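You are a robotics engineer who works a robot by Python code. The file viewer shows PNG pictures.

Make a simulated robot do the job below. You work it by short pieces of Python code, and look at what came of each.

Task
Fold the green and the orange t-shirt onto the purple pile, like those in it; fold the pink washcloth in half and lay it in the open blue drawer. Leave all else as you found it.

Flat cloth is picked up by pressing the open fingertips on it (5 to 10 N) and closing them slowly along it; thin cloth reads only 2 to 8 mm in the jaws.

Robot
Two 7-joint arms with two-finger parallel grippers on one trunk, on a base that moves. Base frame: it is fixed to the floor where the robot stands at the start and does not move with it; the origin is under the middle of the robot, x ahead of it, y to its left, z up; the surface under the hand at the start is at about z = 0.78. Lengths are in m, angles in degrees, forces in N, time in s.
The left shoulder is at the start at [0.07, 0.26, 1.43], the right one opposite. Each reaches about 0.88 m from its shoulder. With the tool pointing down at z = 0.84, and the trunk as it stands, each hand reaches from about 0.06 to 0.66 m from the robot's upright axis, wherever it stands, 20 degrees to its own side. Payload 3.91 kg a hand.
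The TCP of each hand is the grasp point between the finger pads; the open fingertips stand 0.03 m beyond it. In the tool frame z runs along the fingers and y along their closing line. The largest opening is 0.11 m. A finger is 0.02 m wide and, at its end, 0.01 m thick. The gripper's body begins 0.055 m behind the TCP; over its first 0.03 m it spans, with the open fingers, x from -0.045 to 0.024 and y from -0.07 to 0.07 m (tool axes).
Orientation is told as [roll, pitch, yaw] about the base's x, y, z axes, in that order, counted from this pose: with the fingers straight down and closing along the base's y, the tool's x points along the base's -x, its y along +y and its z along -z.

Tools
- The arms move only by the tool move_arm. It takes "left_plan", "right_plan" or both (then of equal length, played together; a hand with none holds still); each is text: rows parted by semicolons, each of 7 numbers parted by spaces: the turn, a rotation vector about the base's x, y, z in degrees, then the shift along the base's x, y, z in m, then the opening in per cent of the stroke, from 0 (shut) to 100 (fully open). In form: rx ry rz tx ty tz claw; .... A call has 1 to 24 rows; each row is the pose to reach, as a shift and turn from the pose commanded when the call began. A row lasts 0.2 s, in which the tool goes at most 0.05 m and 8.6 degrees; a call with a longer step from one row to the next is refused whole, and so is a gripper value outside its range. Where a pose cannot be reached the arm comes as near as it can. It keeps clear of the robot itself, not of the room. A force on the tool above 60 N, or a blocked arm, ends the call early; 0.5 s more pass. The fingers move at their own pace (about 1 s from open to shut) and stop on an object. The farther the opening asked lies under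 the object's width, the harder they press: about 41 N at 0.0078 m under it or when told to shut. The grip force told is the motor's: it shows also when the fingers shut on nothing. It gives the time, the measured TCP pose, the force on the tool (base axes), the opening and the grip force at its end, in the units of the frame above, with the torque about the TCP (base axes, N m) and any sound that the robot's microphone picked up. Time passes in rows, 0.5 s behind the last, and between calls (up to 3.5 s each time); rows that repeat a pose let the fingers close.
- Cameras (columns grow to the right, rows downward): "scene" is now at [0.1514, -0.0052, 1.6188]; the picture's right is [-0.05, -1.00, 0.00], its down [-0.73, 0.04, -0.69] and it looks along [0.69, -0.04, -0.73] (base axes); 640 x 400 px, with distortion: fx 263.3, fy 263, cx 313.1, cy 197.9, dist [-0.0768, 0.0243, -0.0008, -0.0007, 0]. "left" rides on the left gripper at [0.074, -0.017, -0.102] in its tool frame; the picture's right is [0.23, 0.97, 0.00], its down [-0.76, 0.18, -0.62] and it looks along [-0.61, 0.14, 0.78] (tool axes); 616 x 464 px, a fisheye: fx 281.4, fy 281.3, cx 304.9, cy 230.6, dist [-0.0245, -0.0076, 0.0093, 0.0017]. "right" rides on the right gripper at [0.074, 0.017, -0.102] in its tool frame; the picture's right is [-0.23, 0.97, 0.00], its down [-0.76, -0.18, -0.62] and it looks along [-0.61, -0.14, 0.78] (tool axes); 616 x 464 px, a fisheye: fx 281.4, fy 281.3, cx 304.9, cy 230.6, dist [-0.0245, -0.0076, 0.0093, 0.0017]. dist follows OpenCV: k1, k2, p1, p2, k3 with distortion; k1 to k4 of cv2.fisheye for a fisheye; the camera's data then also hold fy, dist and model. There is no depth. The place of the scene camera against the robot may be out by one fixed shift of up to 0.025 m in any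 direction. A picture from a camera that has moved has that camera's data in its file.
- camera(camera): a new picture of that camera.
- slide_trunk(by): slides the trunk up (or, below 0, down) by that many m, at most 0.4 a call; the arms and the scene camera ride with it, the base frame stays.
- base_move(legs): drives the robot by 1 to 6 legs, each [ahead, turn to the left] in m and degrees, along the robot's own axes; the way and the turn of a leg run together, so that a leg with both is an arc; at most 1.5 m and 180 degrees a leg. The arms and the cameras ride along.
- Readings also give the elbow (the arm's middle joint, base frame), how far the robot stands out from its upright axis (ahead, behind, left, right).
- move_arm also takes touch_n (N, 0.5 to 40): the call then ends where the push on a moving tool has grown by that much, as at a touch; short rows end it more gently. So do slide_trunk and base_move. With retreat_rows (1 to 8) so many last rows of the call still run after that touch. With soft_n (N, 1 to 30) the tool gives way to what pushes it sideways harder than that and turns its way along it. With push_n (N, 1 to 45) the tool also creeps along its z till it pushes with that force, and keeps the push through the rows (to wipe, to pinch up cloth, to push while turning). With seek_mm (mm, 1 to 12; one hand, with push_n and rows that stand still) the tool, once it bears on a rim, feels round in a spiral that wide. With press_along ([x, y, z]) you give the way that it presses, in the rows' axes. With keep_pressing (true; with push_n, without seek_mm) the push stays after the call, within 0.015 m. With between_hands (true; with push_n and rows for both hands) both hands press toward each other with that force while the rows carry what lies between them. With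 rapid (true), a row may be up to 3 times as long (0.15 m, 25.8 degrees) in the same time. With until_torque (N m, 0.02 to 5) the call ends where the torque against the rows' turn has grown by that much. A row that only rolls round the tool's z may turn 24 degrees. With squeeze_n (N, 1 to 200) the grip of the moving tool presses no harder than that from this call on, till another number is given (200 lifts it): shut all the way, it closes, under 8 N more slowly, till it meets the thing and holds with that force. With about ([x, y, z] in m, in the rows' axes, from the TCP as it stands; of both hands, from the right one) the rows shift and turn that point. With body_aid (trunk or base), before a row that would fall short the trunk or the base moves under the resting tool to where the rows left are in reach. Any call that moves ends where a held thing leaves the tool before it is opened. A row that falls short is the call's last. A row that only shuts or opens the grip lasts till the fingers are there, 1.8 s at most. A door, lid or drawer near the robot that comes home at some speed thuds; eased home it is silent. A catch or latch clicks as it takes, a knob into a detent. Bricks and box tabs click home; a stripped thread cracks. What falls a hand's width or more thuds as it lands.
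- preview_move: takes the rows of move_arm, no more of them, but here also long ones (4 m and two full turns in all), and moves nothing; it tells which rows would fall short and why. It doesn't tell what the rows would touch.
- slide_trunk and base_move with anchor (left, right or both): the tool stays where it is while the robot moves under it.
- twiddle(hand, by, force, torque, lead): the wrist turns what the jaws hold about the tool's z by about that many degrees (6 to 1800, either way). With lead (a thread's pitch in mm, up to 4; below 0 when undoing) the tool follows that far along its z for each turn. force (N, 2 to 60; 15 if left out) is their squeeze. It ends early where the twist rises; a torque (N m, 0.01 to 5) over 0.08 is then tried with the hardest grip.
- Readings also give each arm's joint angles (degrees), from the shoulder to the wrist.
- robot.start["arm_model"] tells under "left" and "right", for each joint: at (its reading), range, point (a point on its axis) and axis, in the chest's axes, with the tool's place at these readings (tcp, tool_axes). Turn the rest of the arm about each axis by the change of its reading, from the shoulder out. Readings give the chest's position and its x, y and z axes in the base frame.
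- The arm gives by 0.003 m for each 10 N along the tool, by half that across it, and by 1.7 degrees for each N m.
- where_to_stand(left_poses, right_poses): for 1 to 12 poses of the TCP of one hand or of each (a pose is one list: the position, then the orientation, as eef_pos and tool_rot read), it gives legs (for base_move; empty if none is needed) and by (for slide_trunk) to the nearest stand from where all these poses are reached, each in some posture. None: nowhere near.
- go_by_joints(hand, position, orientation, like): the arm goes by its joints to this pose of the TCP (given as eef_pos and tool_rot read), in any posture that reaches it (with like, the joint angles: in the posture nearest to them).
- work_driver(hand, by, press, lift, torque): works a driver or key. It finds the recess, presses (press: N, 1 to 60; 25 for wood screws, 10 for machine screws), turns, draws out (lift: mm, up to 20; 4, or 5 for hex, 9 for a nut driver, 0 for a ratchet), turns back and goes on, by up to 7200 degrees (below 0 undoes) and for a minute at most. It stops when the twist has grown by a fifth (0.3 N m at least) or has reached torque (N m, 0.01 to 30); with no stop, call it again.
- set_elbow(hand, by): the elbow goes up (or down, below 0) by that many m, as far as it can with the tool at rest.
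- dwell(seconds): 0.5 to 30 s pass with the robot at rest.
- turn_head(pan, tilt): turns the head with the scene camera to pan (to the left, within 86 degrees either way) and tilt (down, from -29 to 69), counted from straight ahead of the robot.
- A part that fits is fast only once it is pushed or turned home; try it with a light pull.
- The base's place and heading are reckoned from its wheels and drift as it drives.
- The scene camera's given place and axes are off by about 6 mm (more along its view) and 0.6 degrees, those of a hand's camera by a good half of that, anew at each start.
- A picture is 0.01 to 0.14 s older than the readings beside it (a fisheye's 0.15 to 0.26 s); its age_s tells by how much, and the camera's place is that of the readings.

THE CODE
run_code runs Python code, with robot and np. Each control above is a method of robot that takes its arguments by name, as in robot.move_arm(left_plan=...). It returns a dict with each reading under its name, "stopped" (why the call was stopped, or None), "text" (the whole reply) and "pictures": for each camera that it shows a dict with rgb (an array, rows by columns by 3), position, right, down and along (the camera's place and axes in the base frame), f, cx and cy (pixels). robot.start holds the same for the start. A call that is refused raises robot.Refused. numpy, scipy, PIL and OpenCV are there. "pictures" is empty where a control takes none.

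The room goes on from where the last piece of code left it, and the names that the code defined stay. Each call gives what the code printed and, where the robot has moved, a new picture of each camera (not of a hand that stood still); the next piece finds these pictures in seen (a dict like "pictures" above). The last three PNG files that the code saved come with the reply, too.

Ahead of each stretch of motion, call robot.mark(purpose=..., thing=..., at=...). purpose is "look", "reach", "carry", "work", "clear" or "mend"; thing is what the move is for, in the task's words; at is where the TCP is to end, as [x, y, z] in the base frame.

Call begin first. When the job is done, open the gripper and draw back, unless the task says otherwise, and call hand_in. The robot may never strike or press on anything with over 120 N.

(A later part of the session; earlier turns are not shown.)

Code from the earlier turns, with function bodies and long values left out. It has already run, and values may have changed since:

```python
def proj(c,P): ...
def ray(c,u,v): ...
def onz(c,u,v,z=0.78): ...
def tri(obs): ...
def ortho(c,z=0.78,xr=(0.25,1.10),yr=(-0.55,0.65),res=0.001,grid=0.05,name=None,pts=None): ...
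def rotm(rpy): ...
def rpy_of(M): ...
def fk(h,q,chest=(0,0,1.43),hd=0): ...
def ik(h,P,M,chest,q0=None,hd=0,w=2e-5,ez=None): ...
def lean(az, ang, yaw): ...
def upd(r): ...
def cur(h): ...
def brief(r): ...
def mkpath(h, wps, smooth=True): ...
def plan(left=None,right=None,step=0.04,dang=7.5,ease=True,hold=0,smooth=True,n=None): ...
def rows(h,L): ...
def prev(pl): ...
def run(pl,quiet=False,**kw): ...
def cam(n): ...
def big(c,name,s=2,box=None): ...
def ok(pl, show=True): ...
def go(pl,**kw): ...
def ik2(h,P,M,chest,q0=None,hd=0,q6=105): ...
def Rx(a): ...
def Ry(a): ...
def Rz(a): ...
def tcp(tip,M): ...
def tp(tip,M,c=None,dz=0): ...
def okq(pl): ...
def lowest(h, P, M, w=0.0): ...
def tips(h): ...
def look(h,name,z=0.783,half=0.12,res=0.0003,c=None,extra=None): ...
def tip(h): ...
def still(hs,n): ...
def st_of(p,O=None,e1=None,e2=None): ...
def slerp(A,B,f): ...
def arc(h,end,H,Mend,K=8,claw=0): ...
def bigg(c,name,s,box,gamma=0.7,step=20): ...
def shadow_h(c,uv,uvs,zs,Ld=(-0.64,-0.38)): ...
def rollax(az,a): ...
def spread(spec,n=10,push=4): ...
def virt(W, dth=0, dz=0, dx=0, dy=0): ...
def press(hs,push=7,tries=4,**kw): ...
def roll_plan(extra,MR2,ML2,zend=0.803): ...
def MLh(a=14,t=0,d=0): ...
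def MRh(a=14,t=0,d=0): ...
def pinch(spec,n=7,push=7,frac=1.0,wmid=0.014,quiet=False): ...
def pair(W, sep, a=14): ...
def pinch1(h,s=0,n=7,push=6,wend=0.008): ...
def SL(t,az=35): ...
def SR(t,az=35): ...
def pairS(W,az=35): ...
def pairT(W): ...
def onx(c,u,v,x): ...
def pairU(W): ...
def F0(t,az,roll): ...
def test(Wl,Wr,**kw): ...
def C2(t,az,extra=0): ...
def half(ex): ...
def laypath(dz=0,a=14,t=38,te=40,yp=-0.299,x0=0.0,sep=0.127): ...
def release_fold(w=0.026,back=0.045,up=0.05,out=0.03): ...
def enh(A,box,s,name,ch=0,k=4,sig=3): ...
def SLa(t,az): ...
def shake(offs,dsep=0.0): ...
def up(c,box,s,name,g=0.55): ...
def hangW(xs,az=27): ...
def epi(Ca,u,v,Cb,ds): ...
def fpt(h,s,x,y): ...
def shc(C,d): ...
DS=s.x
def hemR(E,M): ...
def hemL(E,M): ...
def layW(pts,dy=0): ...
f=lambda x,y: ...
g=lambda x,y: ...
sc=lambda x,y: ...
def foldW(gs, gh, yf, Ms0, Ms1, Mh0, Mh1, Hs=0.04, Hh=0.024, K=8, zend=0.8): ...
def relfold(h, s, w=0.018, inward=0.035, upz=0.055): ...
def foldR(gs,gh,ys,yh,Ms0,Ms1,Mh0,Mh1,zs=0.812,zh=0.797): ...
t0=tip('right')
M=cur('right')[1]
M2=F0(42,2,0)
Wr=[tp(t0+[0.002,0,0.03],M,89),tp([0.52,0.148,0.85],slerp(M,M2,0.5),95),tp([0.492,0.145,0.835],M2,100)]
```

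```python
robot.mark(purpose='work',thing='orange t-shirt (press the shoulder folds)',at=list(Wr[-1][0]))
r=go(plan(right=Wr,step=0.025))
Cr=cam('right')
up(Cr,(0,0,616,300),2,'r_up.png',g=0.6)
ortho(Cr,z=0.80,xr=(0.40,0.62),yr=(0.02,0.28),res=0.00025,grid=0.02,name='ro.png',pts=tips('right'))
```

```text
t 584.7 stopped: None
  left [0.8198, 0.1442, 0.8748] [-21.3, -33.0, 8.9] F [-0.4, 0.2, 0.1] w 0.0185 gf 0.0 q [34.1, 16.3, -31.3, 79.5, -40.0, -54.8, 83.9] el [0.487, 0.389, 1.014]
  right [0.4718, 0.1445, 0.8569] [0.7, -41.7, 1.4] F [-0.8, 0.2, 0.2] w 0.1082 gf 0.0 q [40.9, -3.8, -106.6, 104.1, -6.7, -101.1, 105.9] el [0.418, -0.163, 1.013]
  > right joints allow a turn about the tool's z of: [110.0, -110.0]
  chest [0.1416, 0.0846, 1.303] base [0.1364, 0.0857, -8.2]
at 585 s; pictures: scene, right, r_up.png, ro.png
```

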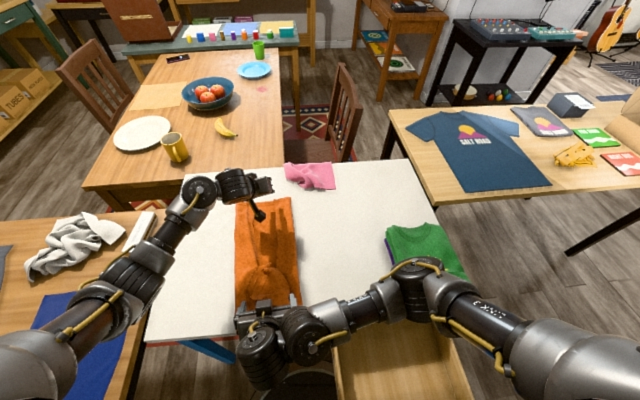

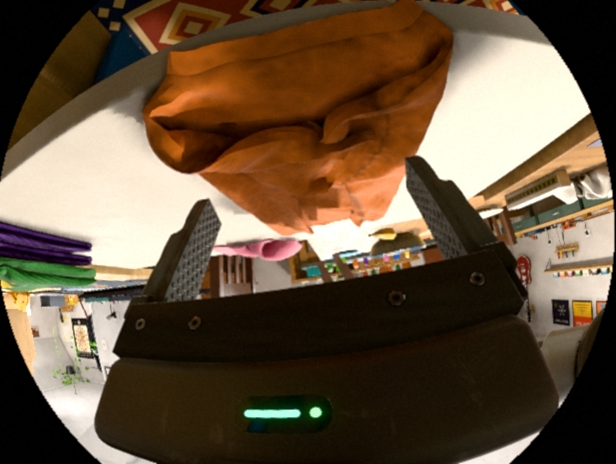

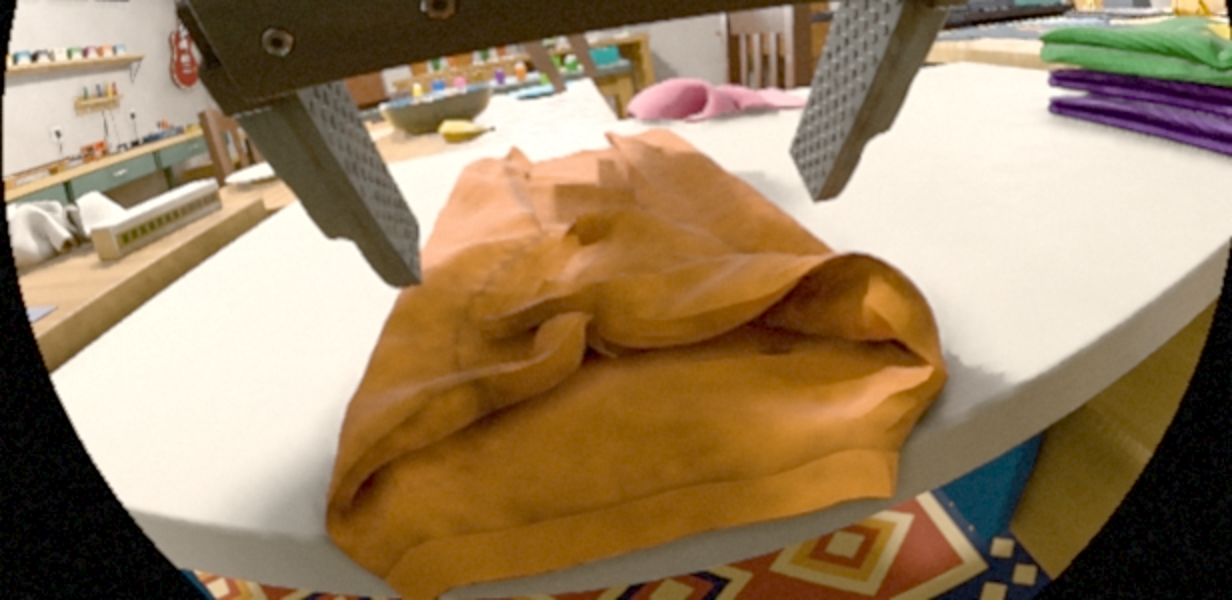

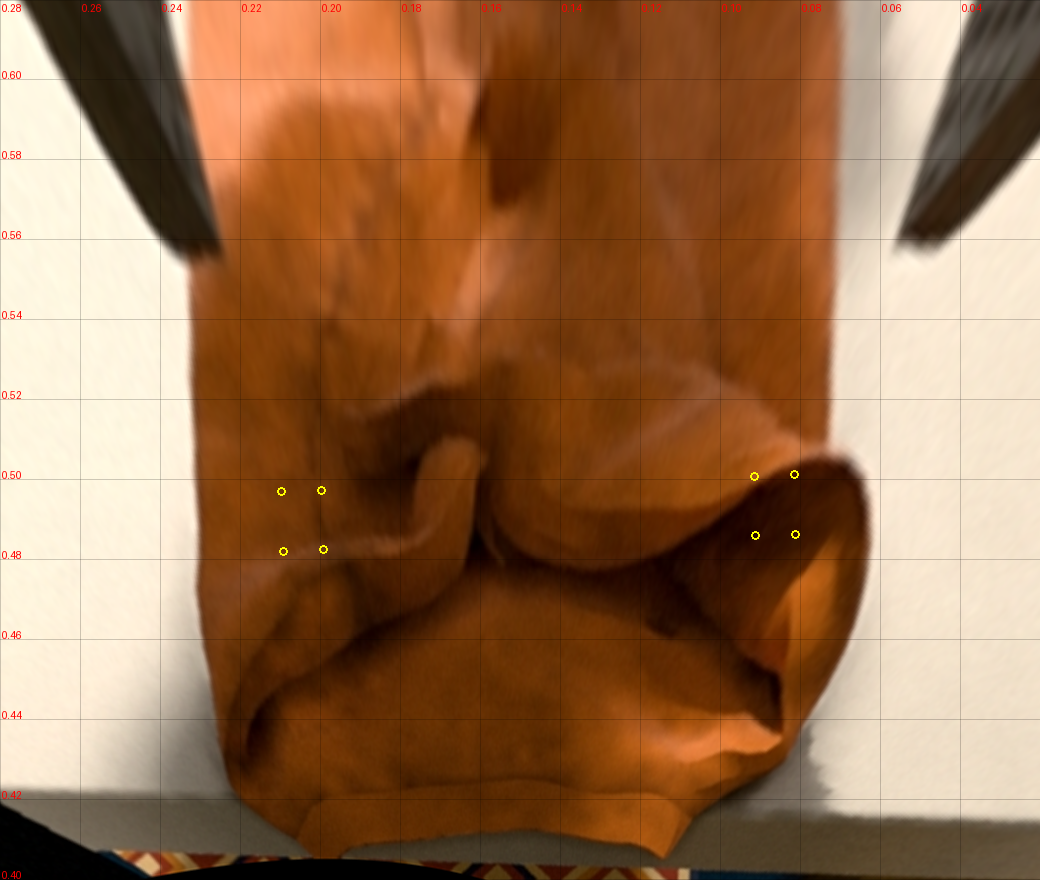

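```python
r=go(plan(right=[tp([0.485,0.146,0.815],M2,100),tp([0.479,0.146,0.793],M2,100)],step=0.015),quiet=True)
r=press(['right'],push=6)
up(cam('right'),(0,0,616,300),2,'r0.png',g=0.6)
t0=tip('right')
r=go(plan(right=[tp(t0+[0,0,0.03],M2,100),tp(t0+[0.03,0,0.06],F0(41,8,0),90)],step=0.03))
Cr=cam('right')
up(Cr,(0,0,616,300),2,'r_up.png',g=0.6)
ortho(Cr,z=0.80,xr=(0.40,0.62),yr=(0.02,0.28),res=0.00025,grid=0.02,name='ro.png',pts=tips('right'))
```

```text
press 1 [(array([0.48 , 0.146, 0.791]), [-0.2, -0.6, 4.9])]
t 588.7 stopped: None
  left [0.8199, 0.1441, 0.8746] [-21.3, -33.0, 8.9] F [-0.4, 0.7, -0.3] w 0.0185 gf 0.0 q [34.1, 16.3, -31.3, 79.5, -40.0, -54.8, 83.9] el [0.487, 0.389, 1.014]
  right [0.4898, 0.1431, 0.8718] [0.1, -41.0, 7.8] F [-0.7, 0.0, -0.2] w 0.0993 gf 0.1 q [40.7, -1.1, -101.3, 106.6, -8.4, -97.2, 97.4] el [0.418, -0.18, 1.013]
  > right joints allow a turn about the tool's z of: [120.0, -200.0]
  chest [0.1419, 0.0845, 1.303] base [0.1364, 0.0857, -8.2]
at 589 s; pictures: scene, right, r0.png, r_up.png, ro.png
```

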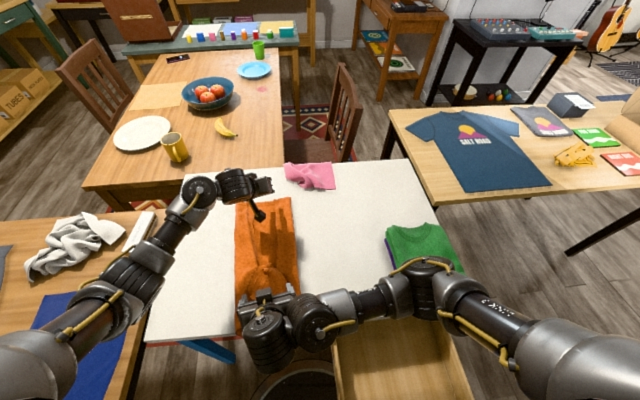

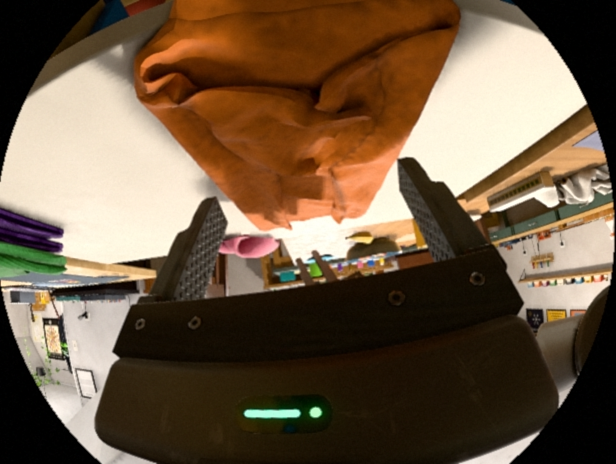

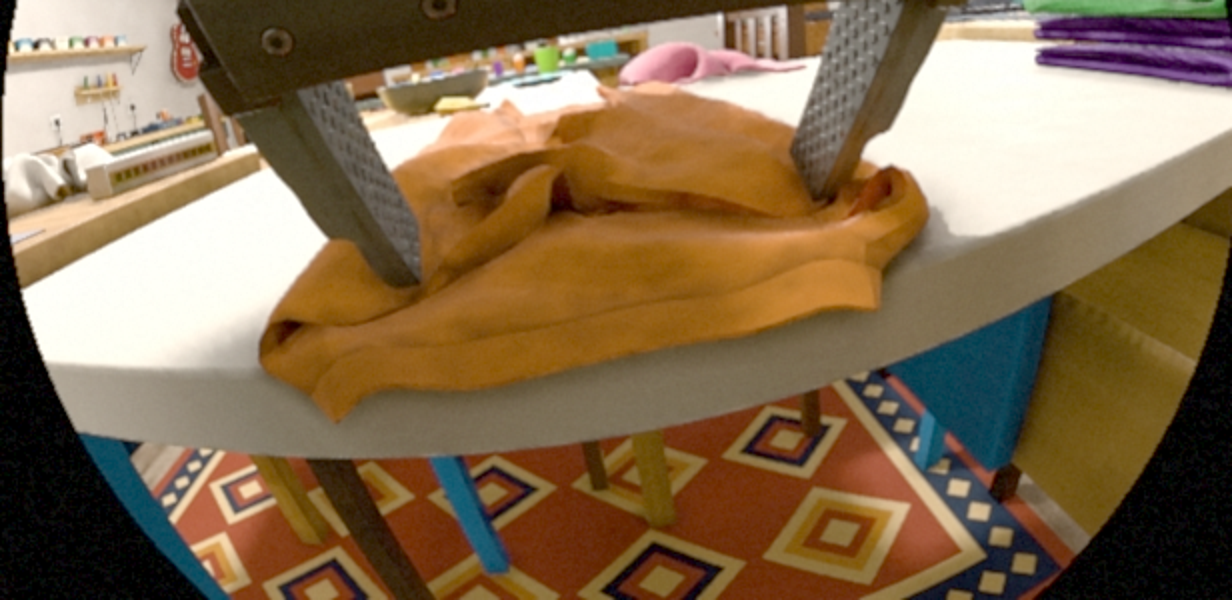

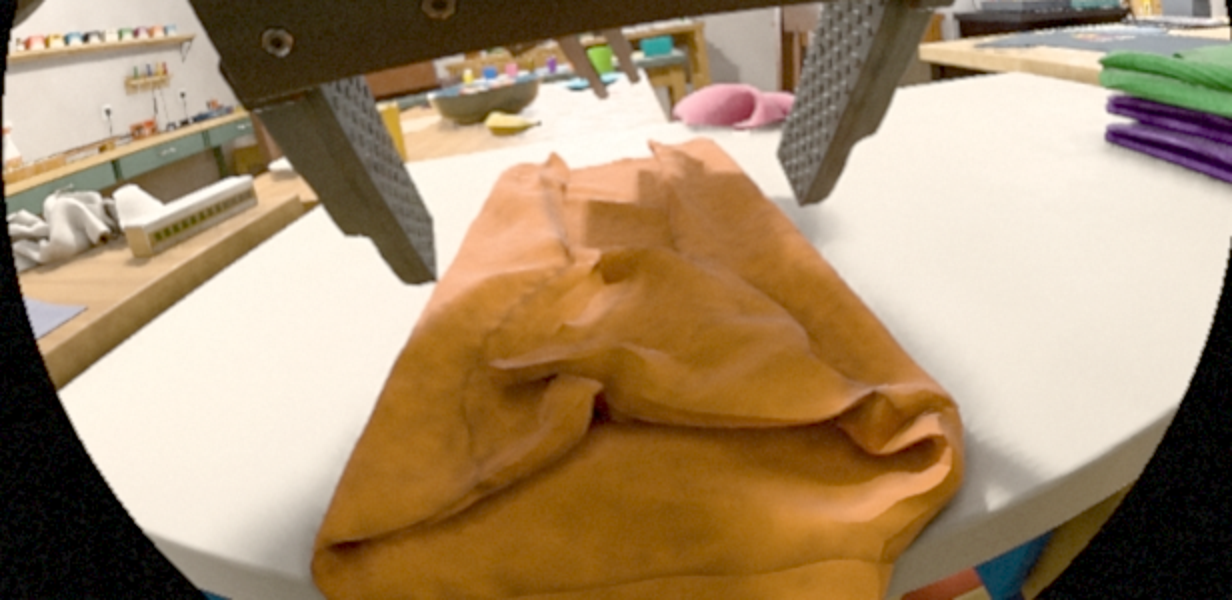

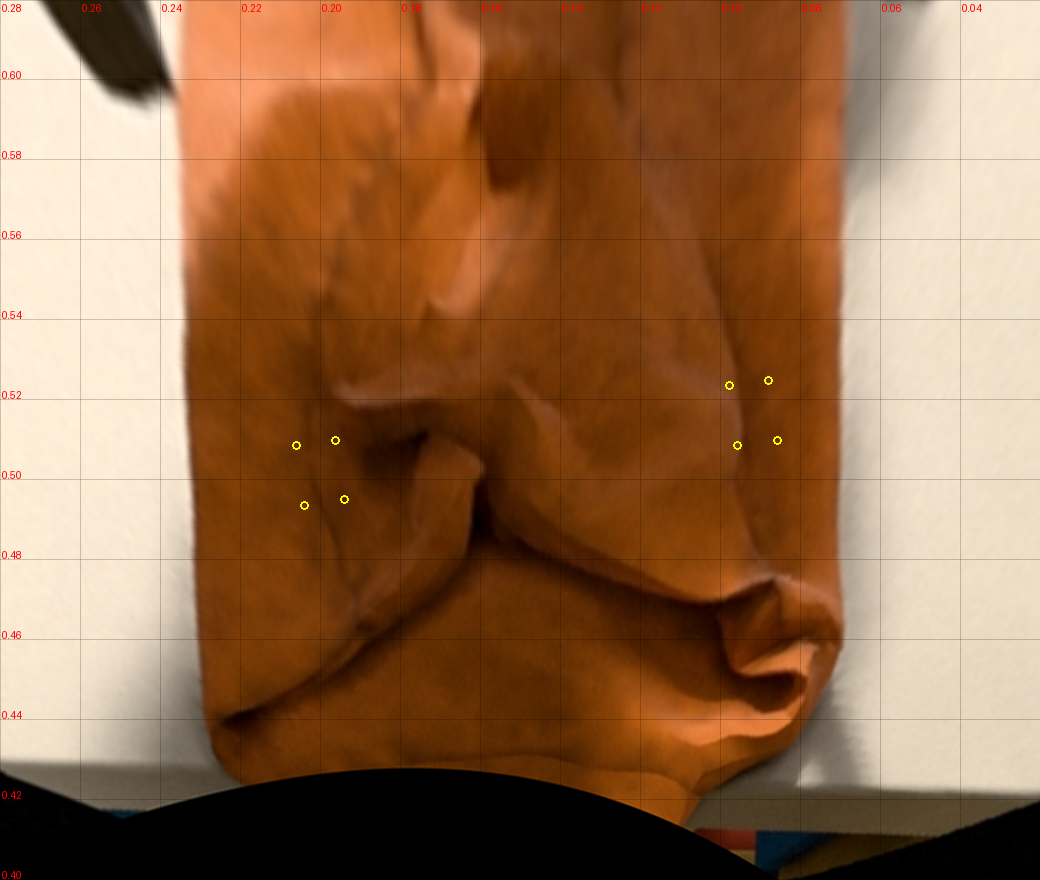

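```python
def halfW(gl,gr,xe,H=0.12,K=8,t0=32,az=40,ex=0,t1=None,ze=0.815):
    t1=t1 or t0; L=[];Rr=[]
    for i in range(1,K+1):
        th=np.pi*i/K; f=(1-np.cos(th))/2
        for g,s,W in ((gl,-1,L),(gr,1,Rr)):
            W.append(tp([g[0]+(xe-g[0])*f,g[1]+s*0.003*f,g[2]+(ze-g[2])*f+H*np.sin(th)*(1-0.25*f)/0.875],C2(t0+(t1-t0)*f,s*az,ex*f),0))
    return L,Rr
gl=np.array([0.838,0.232,0.788]);gr=np.array([0.838,0.084,0.788])
Ml=C2(32,-40);Mr=C2(32,40)
cl=gl+Ml[:,1]*0.022;cr=gr-Mr[:,1]*0.022
print(cl,cr)
L,Rr=halfW(gl,gr,0.458,ex=5)
for dth in (8,11,14):
    pre_l=[tp([0.83,0.25,0.86],Ml,44),tp(cl+[0,0,0.03],Ml,44),tp(cl,Ml,44)]
    pre_r=[tp([0.68,0.07,0.87],F0(36,28,0),60),tp(cr+[-0.005,0,0.03],Mr,44),tp(cr,Mr,44)]
    print(dth); test(pre_l,pre_r,dth=dth); test(pre_l+L,pre_r+Rr,dth=dth)
```

```text
[0.852 0.249 0.788] [0.852 0.067 0.788]
8
preview(14 rows): every row is in reach
preview(26 rows): right hand would fall short: row 22, 23 (row 22: joint 5, 7 at its end (1 is at the shoulder); short by 0.04 m and 1.0 degrees; another posture of the arm reaches the last pose; with body_aid the robot looks for a place from which the rows are in reach)
11
preview(14 rows): every row is in reach
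preview(26 rows): right hand would fall short: row 21, 22, 23, 24 (row 21: joint 5, 7 at its end (1 is at the shoulder); short by 0.017 m and 0.0 degrees; another posture of the arm reaches the last pose; with body_aid the robot looks for a place from which the rows are in reach)
14
preview(15 rows): every row is in reach
preview(27 rows): right hand would fall short: row 21, 22, 23, 24 (row 21: joint 5, 7 at its end (1 is at the shoulder); short by 0.031 m and 1.0 degrees; another posture of the arm reaches the last pose; with body_aid the robot looks for a place from which the rows are in reach)
at 589 s; pictures: scene
```

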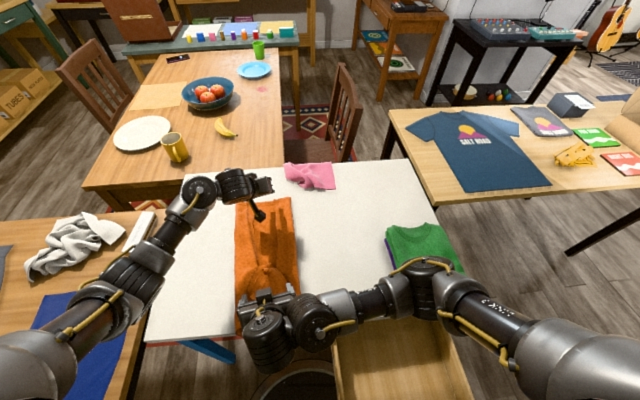

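```python
def halfW(gl,gr,xe,H=0.12,K=8,t0=32,az=40,t1=40,az1=45,ze=0.815):
    L=[];Rr=[]
    for i in range(1,K+1):
        th=np.pi*i/K; f=(1-np.cos(th))/2
        for g,s,W in ((gl,-1,L),(gr,1,Rr)):
            W.append(tp([g[0]+(xe-g[0])*f,g[1]+s*0.003*f,g[2]+(ze-g[2])*f+H*np.sin(th)*(1-0.25*f)/0.875],C2(t0+(t1-t0)*f,s*(az+(az1-az)*f)),0))
    return L,Rr
for dth in (6,9):
  for t1,az1 in ((40,40),(46,40),(38,52),(45,52)):
    L,Rr=halfW(gl,gr,0.458,t1=t1,az1=az1)
    print(dth,t1,az1,end=' '); test(pre_l+L,pre_r+Rr,dth=dth)
```

```text
6 40 40 preview(26 rows): every row is in reach
6 46 40 preview(26 rows): every row is in reach
6 38 52 preview(26 rows): every row is in reach
6 45 52 preview(26 rows): every row is in reach
9 40 40 preview(27 rows): every row is in reach
9 46 40 preview(27 rows): right hand would fall short: row 24 (row 24: joint 3, 7 at its end (1 is at the shoulder); short by 0.011 m and 0.0 degrees; another posture of the arm reaches the last pose; with body_aid the robot looks for a place from which the rows are in reach)
9 38 52 preview(26 rows): every row is in reach
9 45 52 preview(26 rows): every row is in reach
at 589 s; pictures: scene
```

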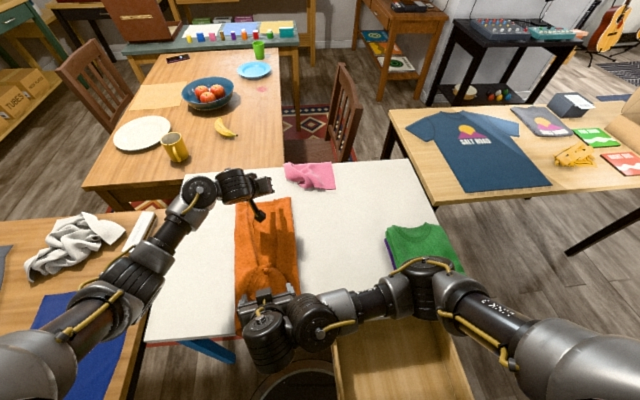

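```python
robot.mark(purpose='reach',thing='orange t-shirt hem corners',at=list(tcp(cr,Mr)))
r=upd(robot.base_move(legs=[[0,9.5]]))
print(tip('left'),tip('right'),r['robot x, y, heading'])
pre_l=[tp([0.835,0.252,0.845],slerp(cur('left')[1],Ml,0.7),35),tp(cl+[-0.003,0,0.04],Ml,44)]
pre_r=[tp([0.68,0.10,0.865],F0(36,30,0),60),tp(cr+[-0.005,0,0.04],Mr,44)]
r=go(plan(left=pre_l,right=pre_r,step=0.04))
Cl=look('left','lo.png',half=0.09,z=0.787); Cr=look('right','ro.png',half=0.09,z=0.787)
Cs=shc(cam('scene'),DS)
ortho(Cs,z=0.79,xr=(0.38,0.90),yr=(-0.14,0.46),res=0.0005,name='o.png')
```

```text
[0.819 0.25  0.852] [0.494 0.205 0.849] [0.1451, 0.0852, 1.4]
t 592.7 stopped: None
  left [0.8362, 0.2598, 0.8539] [-0.1, -32.0, -40.0] F [-0.4, -0.2, -0.1] w 0.0468 gf 0.0 q [51.3, 15.9, -43.7, 50.5, -53.1, -29.4, 44.2] el [0.506, 0.436, 1.09]
  right [0.8346, 0.0568, 0.8532] [0.1, -32.0, 39.9] F [-0.5, -0.1, -0.3] w 0.0502 gf 0.1 q [42.8, -1.8, -21.9, 51.0, -39.5, -52.9, 22.5] el [0.495, -0.144, 1.046]
  > left joints allow a turn about the tool's z of: [290.0, -230.0]
  > right joints allow a turn about the tool's z of: [80.0, -300.0]
  chest [0.1413, 0.0846, 1.3035] base [0.145, 0.0852, 1.4]
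at 593 s; pictures: scene, right, left, lo.png, ro.png, o.png
```

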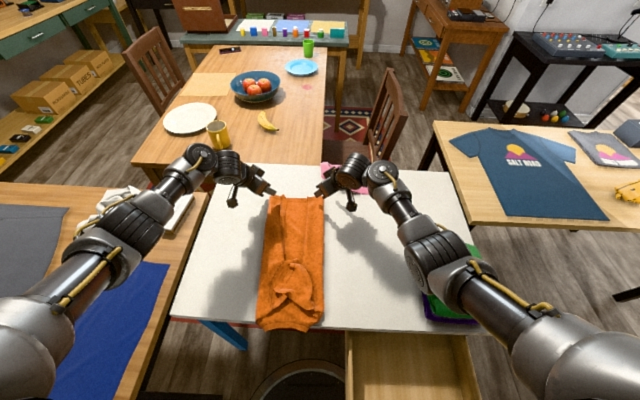

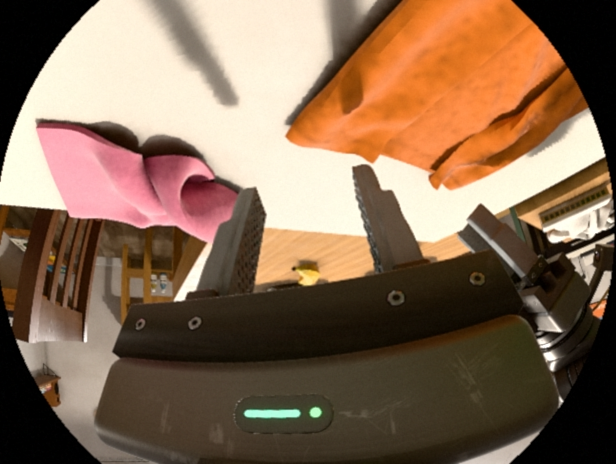

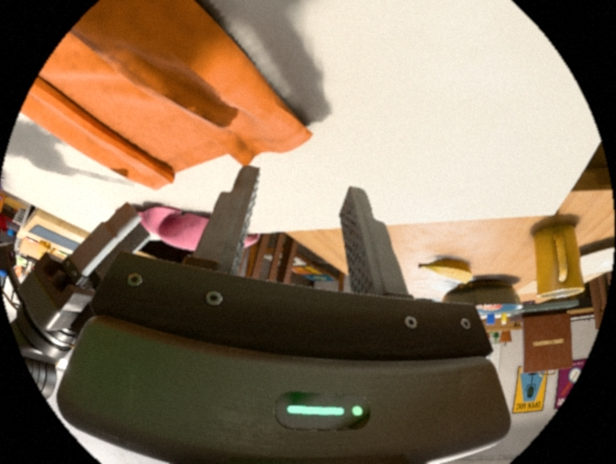

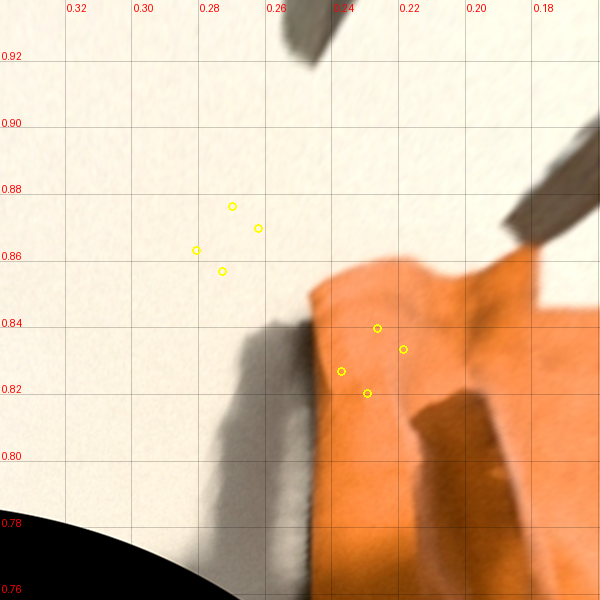

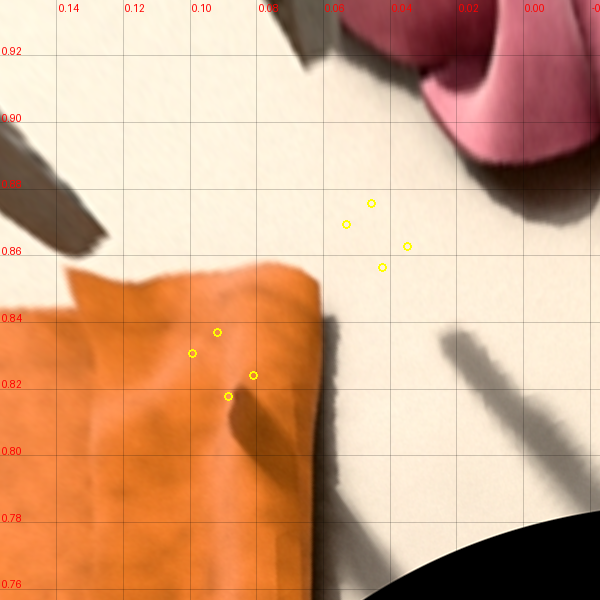

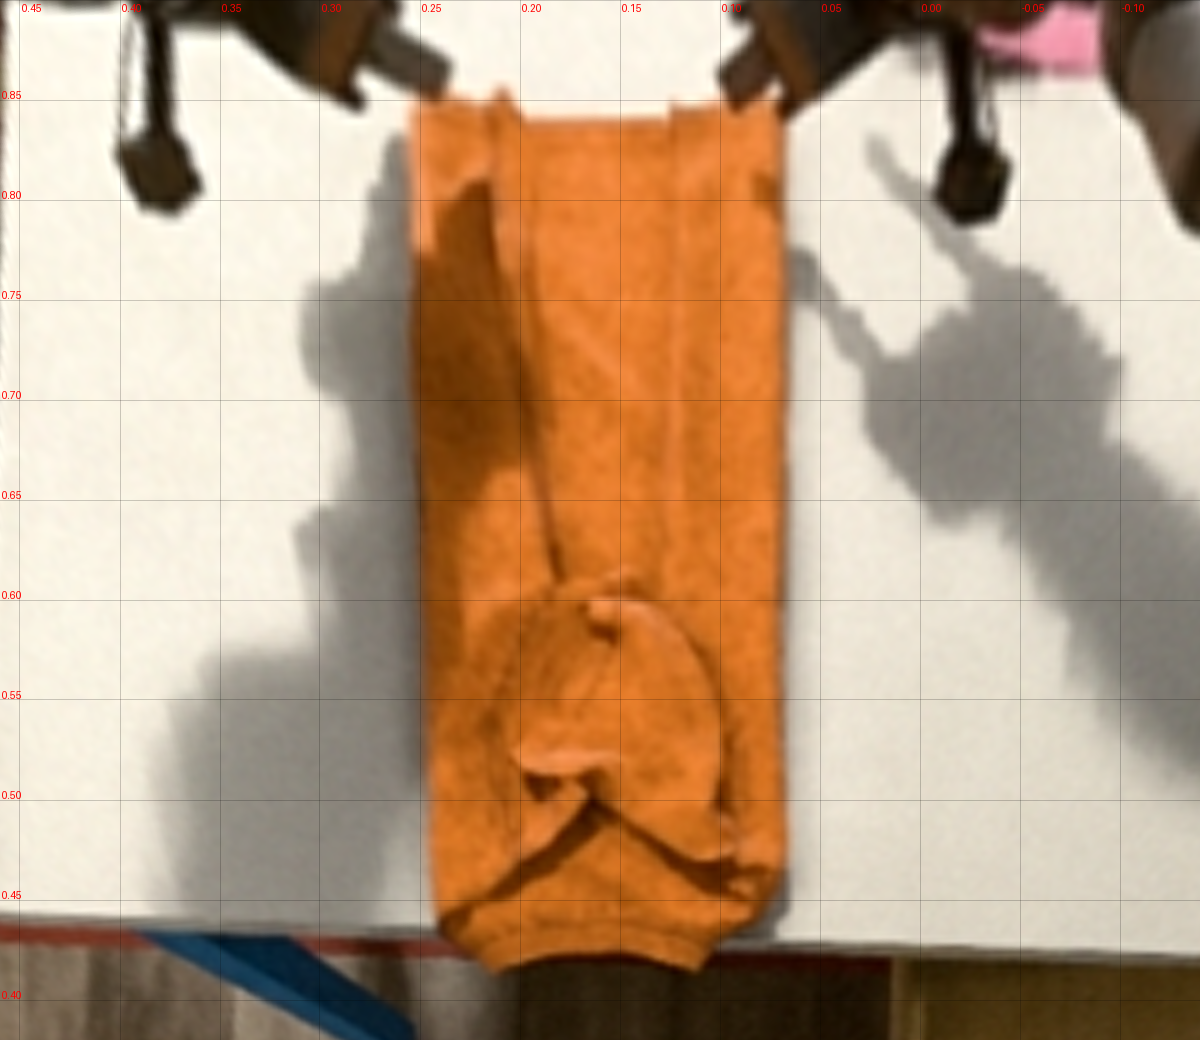

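```python
r=go(plan(left=[tp([0.851,0.243,0.791],Ml,44)],right=[tp([0.851,0.066,0.791],Mr,44)],step=0.018),quiet=True)
r=press(['left','right'],push=4.5)
r=pinch({'left':-1,'right':1},push=5,n=6)
gl=tip('left');gr=tip('right');print(gl,gr)
L,Rr=halfW(gl,gr,0.456,t1=38,az1=52)
pl=plan(left=L,right=Rr,step=0.03); ok(pl)
up(cam('right'),(170,60,450,290),3,'r_up.png',g=0.6)
up(cam('left'),(170,60,450,290),3,'l_up.png',g=0.6)
```

```text
press 1 [(array([0.852, 0.243, 0.789]), [0.2, 0.7, 3.8]), (array([0.851, 0.067, 0.789]), [-0.7, -1.5, 5.2])]
t 597.8 stopped: None
  left [0.8256, 0.2365, 0.8149] [0.3, -32.2, -40.1] F [0.8, 0.7, 3.8] w 0.0036 gf 4.3 q [48.4, 13.1, -45.7, 47.7, -46.4, -28.5, 40.5] el [0.498, 0.417, 1.072]
  right [0.8247, 0.0728, 0.8145] [0.1, -32.3, 39.9] F [-0.1, -1.1, 4.6] w 0.0042 gf 5.4 q [41.6, -3.2, -26.0, 45.6, -32.2, -47.1, 18.8] el [0.488, -0.132, 1.04]
  > left joints allow a turn about the tool's z of: [290.0, -210.0]
  > right joints allow a turn about the tool's z of: [70.0, -300.0]
  chest [0.1408, 0.0844, 1.3035] base [0.145, 0.0852, 1.4]
[0.838 0.226 0.79 ] [0.837 0.083 0.789]
preview(18 rows): every row is in reach
at 598 s; pictures: scene, right, left, r_up.png, l_up.png
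```

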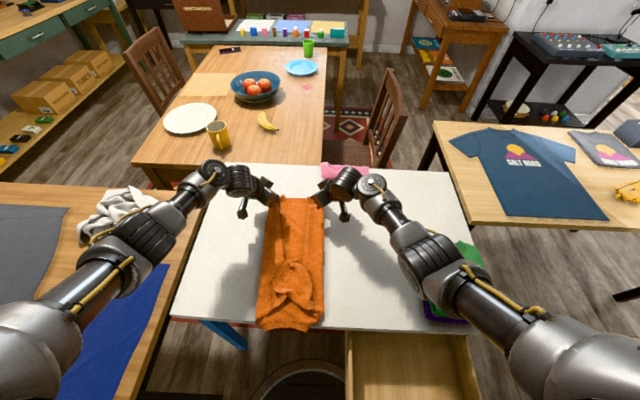

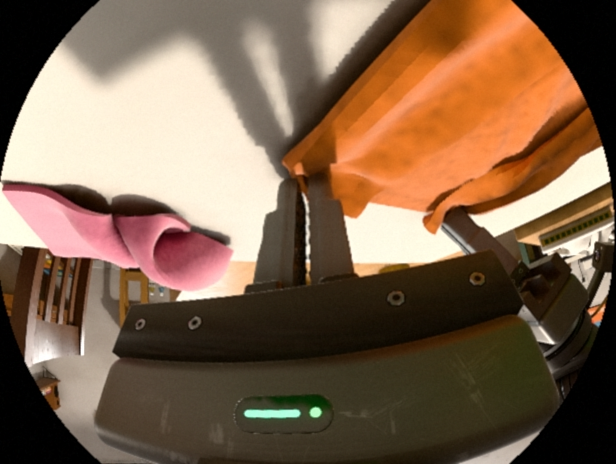

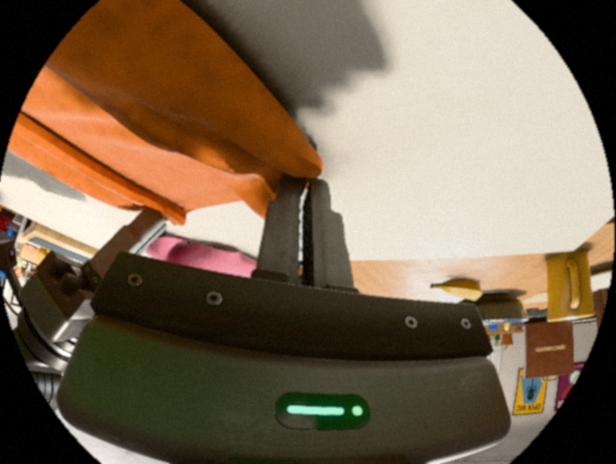

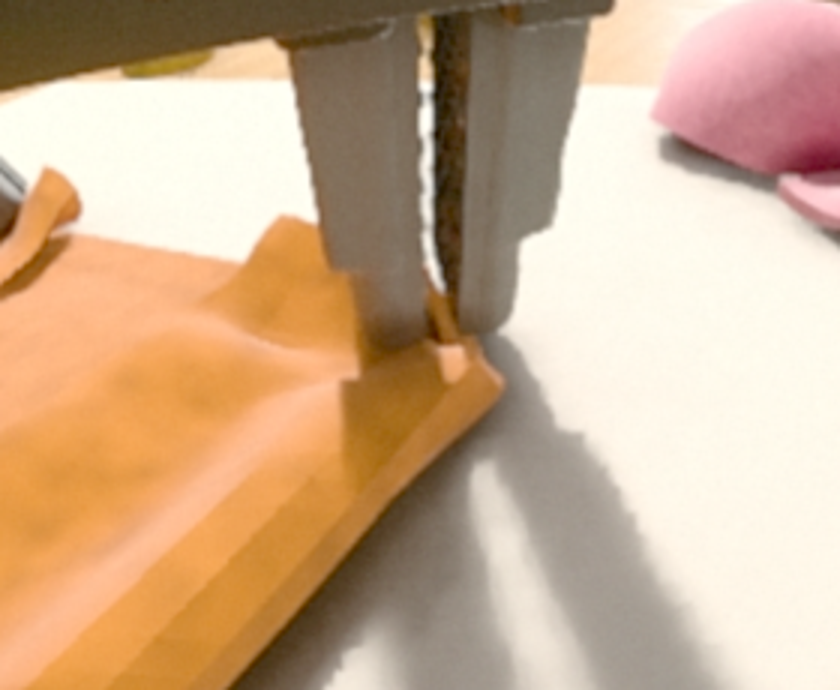

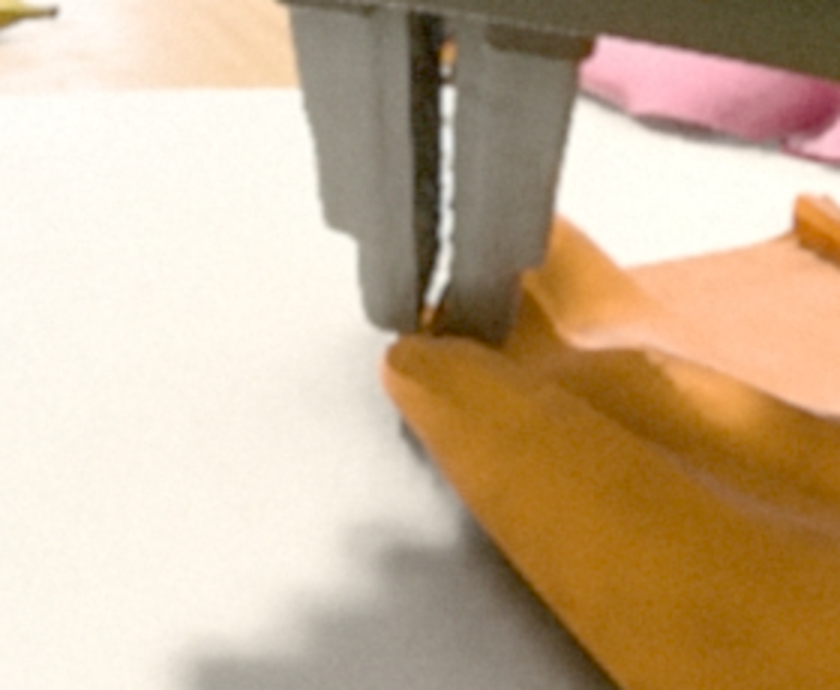

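```python
robot.mark(purpose='work',thing='orange t-shirt (fold in half)',at=list(Rr[-1][0]))
first={h:v[:3] for h,v in pl.items()}; rest={h:v[3:] for h,v in pl.items()}
r=run(first)
up(cam('right'),(100,0,520,290),2.6,'r_up.png',g=0.6)
up(cam('left'),(100,0,520,290),2.6,'l_up.png',g=0.6)
bigg(shc(cam('scene'),DS),'s.png',7,(230,160,370,260))
```

```text
t 598.9 stopped: None
  left [0.8026, 0.2376, 0.8793] [-0.2, -32.3, -40.5] F [0.0, 0.1, -0.1] w 0.0036 gf 4.2 q [47.2, 18.0, -40.6, 66.3, -59.6, -36.9, 53.8] el [0.488, 0.45, 1.072]
  right [0.8012, 0.073, 0.8779] [0.1, -32.2, 40.9] F [-0.3, -0.1, -0.6] w 0.0039 gf 5.0 q [37.6, -2.9, -18.7, 64.5, -46.2, -62.0, 27.8] el [0.471, -0.139, 1.022]
  > left joints allow a turn about the tool's z of: [290.0, -190.0]
  > right joints allow a turn about the tool's z of: [60.0, -300.0]
  chest [0.142, 0.0846, 1.3034] base [0.145, 0.0852, 1.4]
at 600 s; pictures: scene, right, left, r_up.png, l_up.png, s.png
```

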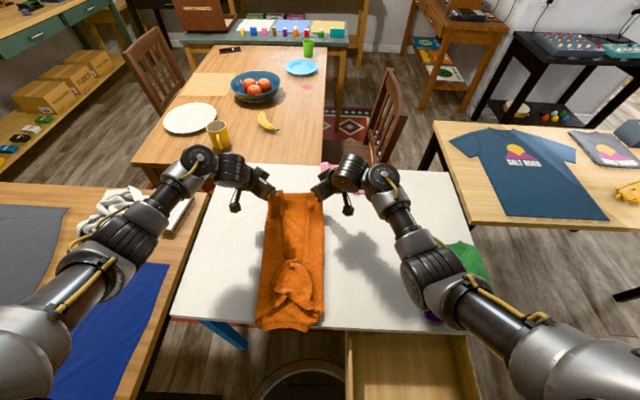

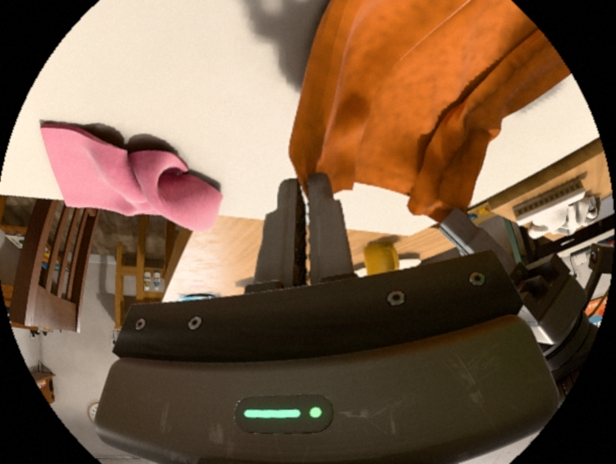

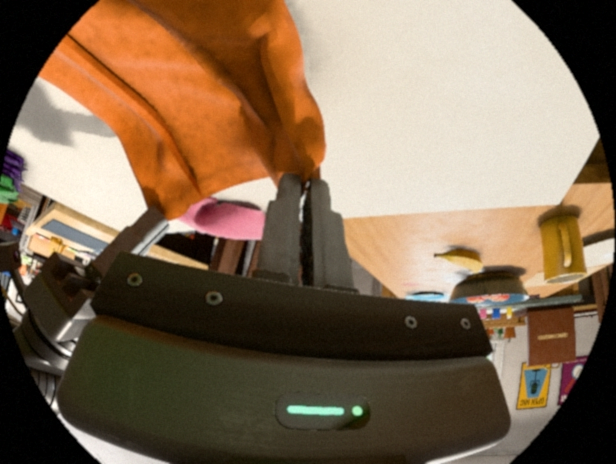

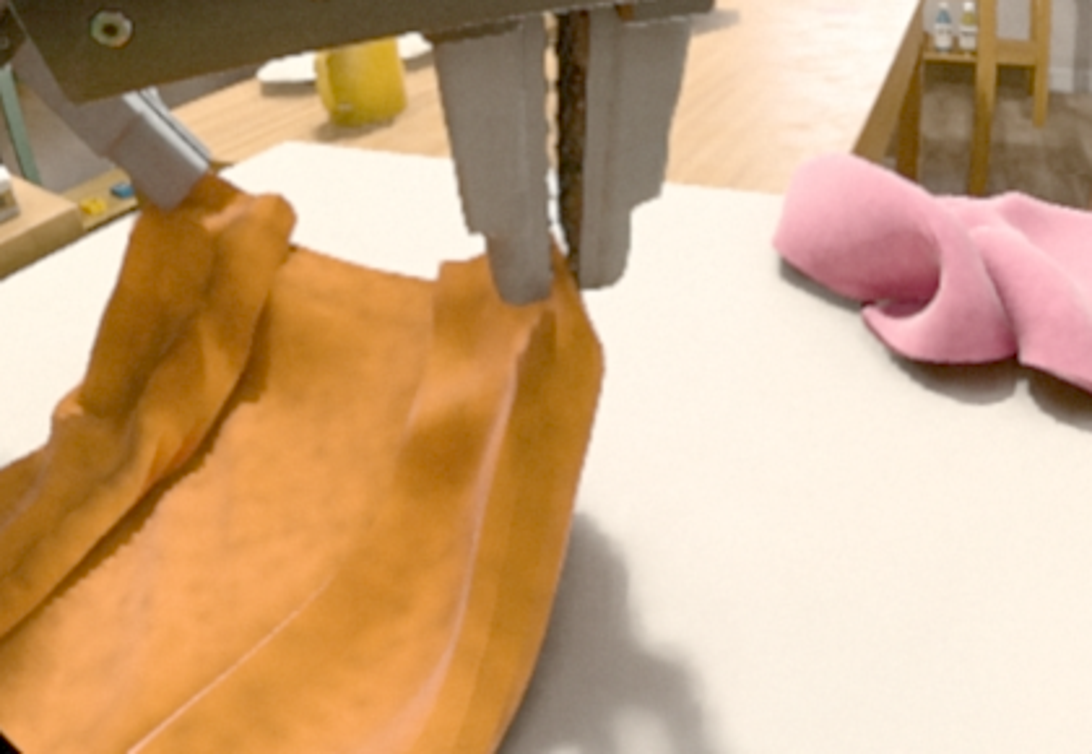

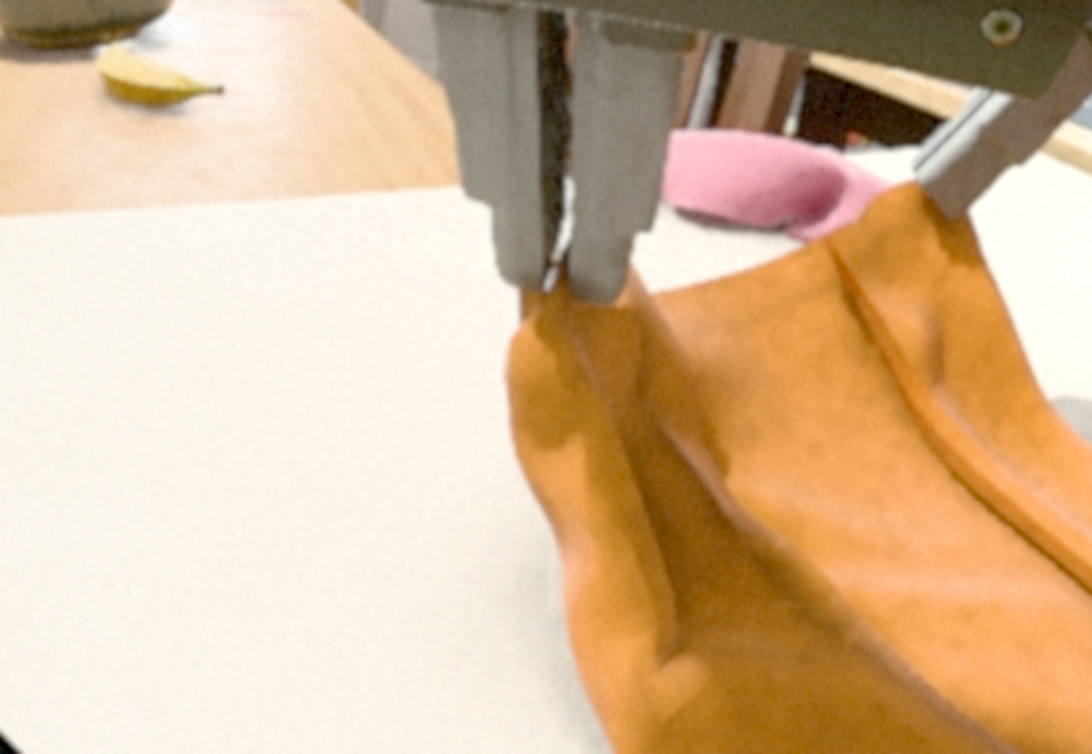

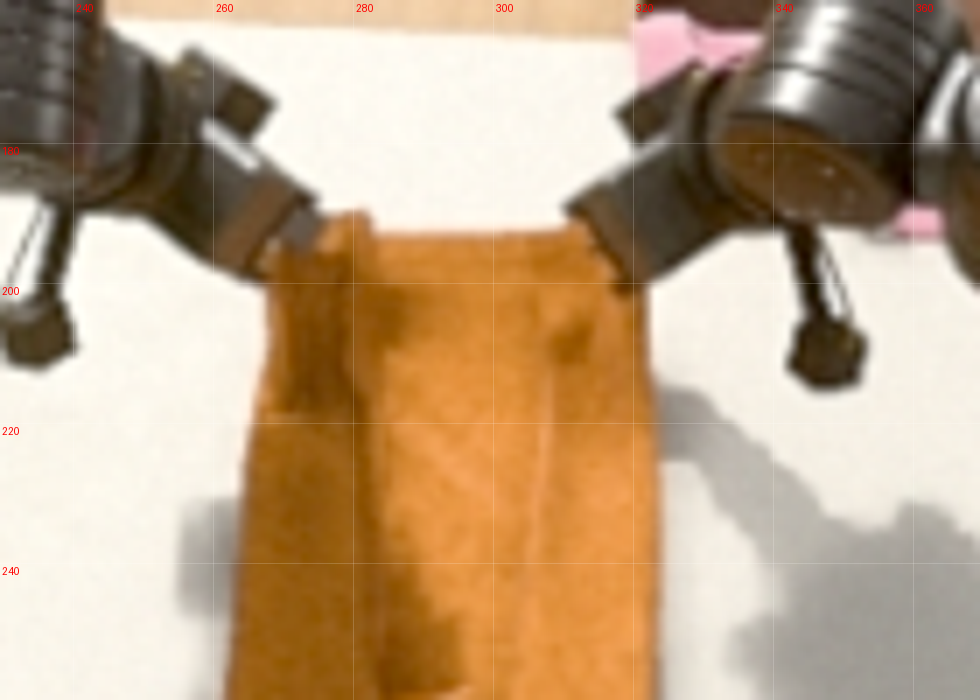

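```python
r=go(rest)
up(cam('right'),(0,0,616,300),2,'r_up.png',g=0.6)
up(cam('left'),(0,0,616,300),2,'l_up.png',g=0.6)
Cs=shc(cam('scene'),DS)
ortho(Cs,z=0.80,xr=(0.36,0.72),yr=(-0.04,0.36),res=0.0004,grid=0.02,name='o.png')
```

```text
t 608.0 stopped: None
  left [0.4456, 0.2378, 0.8383] [0.0, -37.8, -52.1] F [-0.1, 0.1, 0.3] w 0.0034 gf 3.7 q [2.6, 44.5, -49.1, 129.0, -32.1, -48.6, 47.2] el [0.233, 0.595, 1.018]
  right [0.4446, 0.0721, 0.8395] [0.0, -37.9, 51.7] F [-0.3, -0.6, -0.2] w 0.0039 gf 4.4 q [23.5, 29.6, -85.6, 124.2, -2.8, -66.4, 45.3] el [0.361, -0.33, 0.988]
  > left joints allow a turn about the tool's z of: [220.0, -120.0]
  > right joints allow a turn about the tool's z of: [180.0, -260.0]
  chest [0.1424, 0.0847, 1.3029] base [0.1451, 0.0852, 1.4]
at 609 s; pictures: scene, right, left, r_up.png, l_up.png, o.png
```

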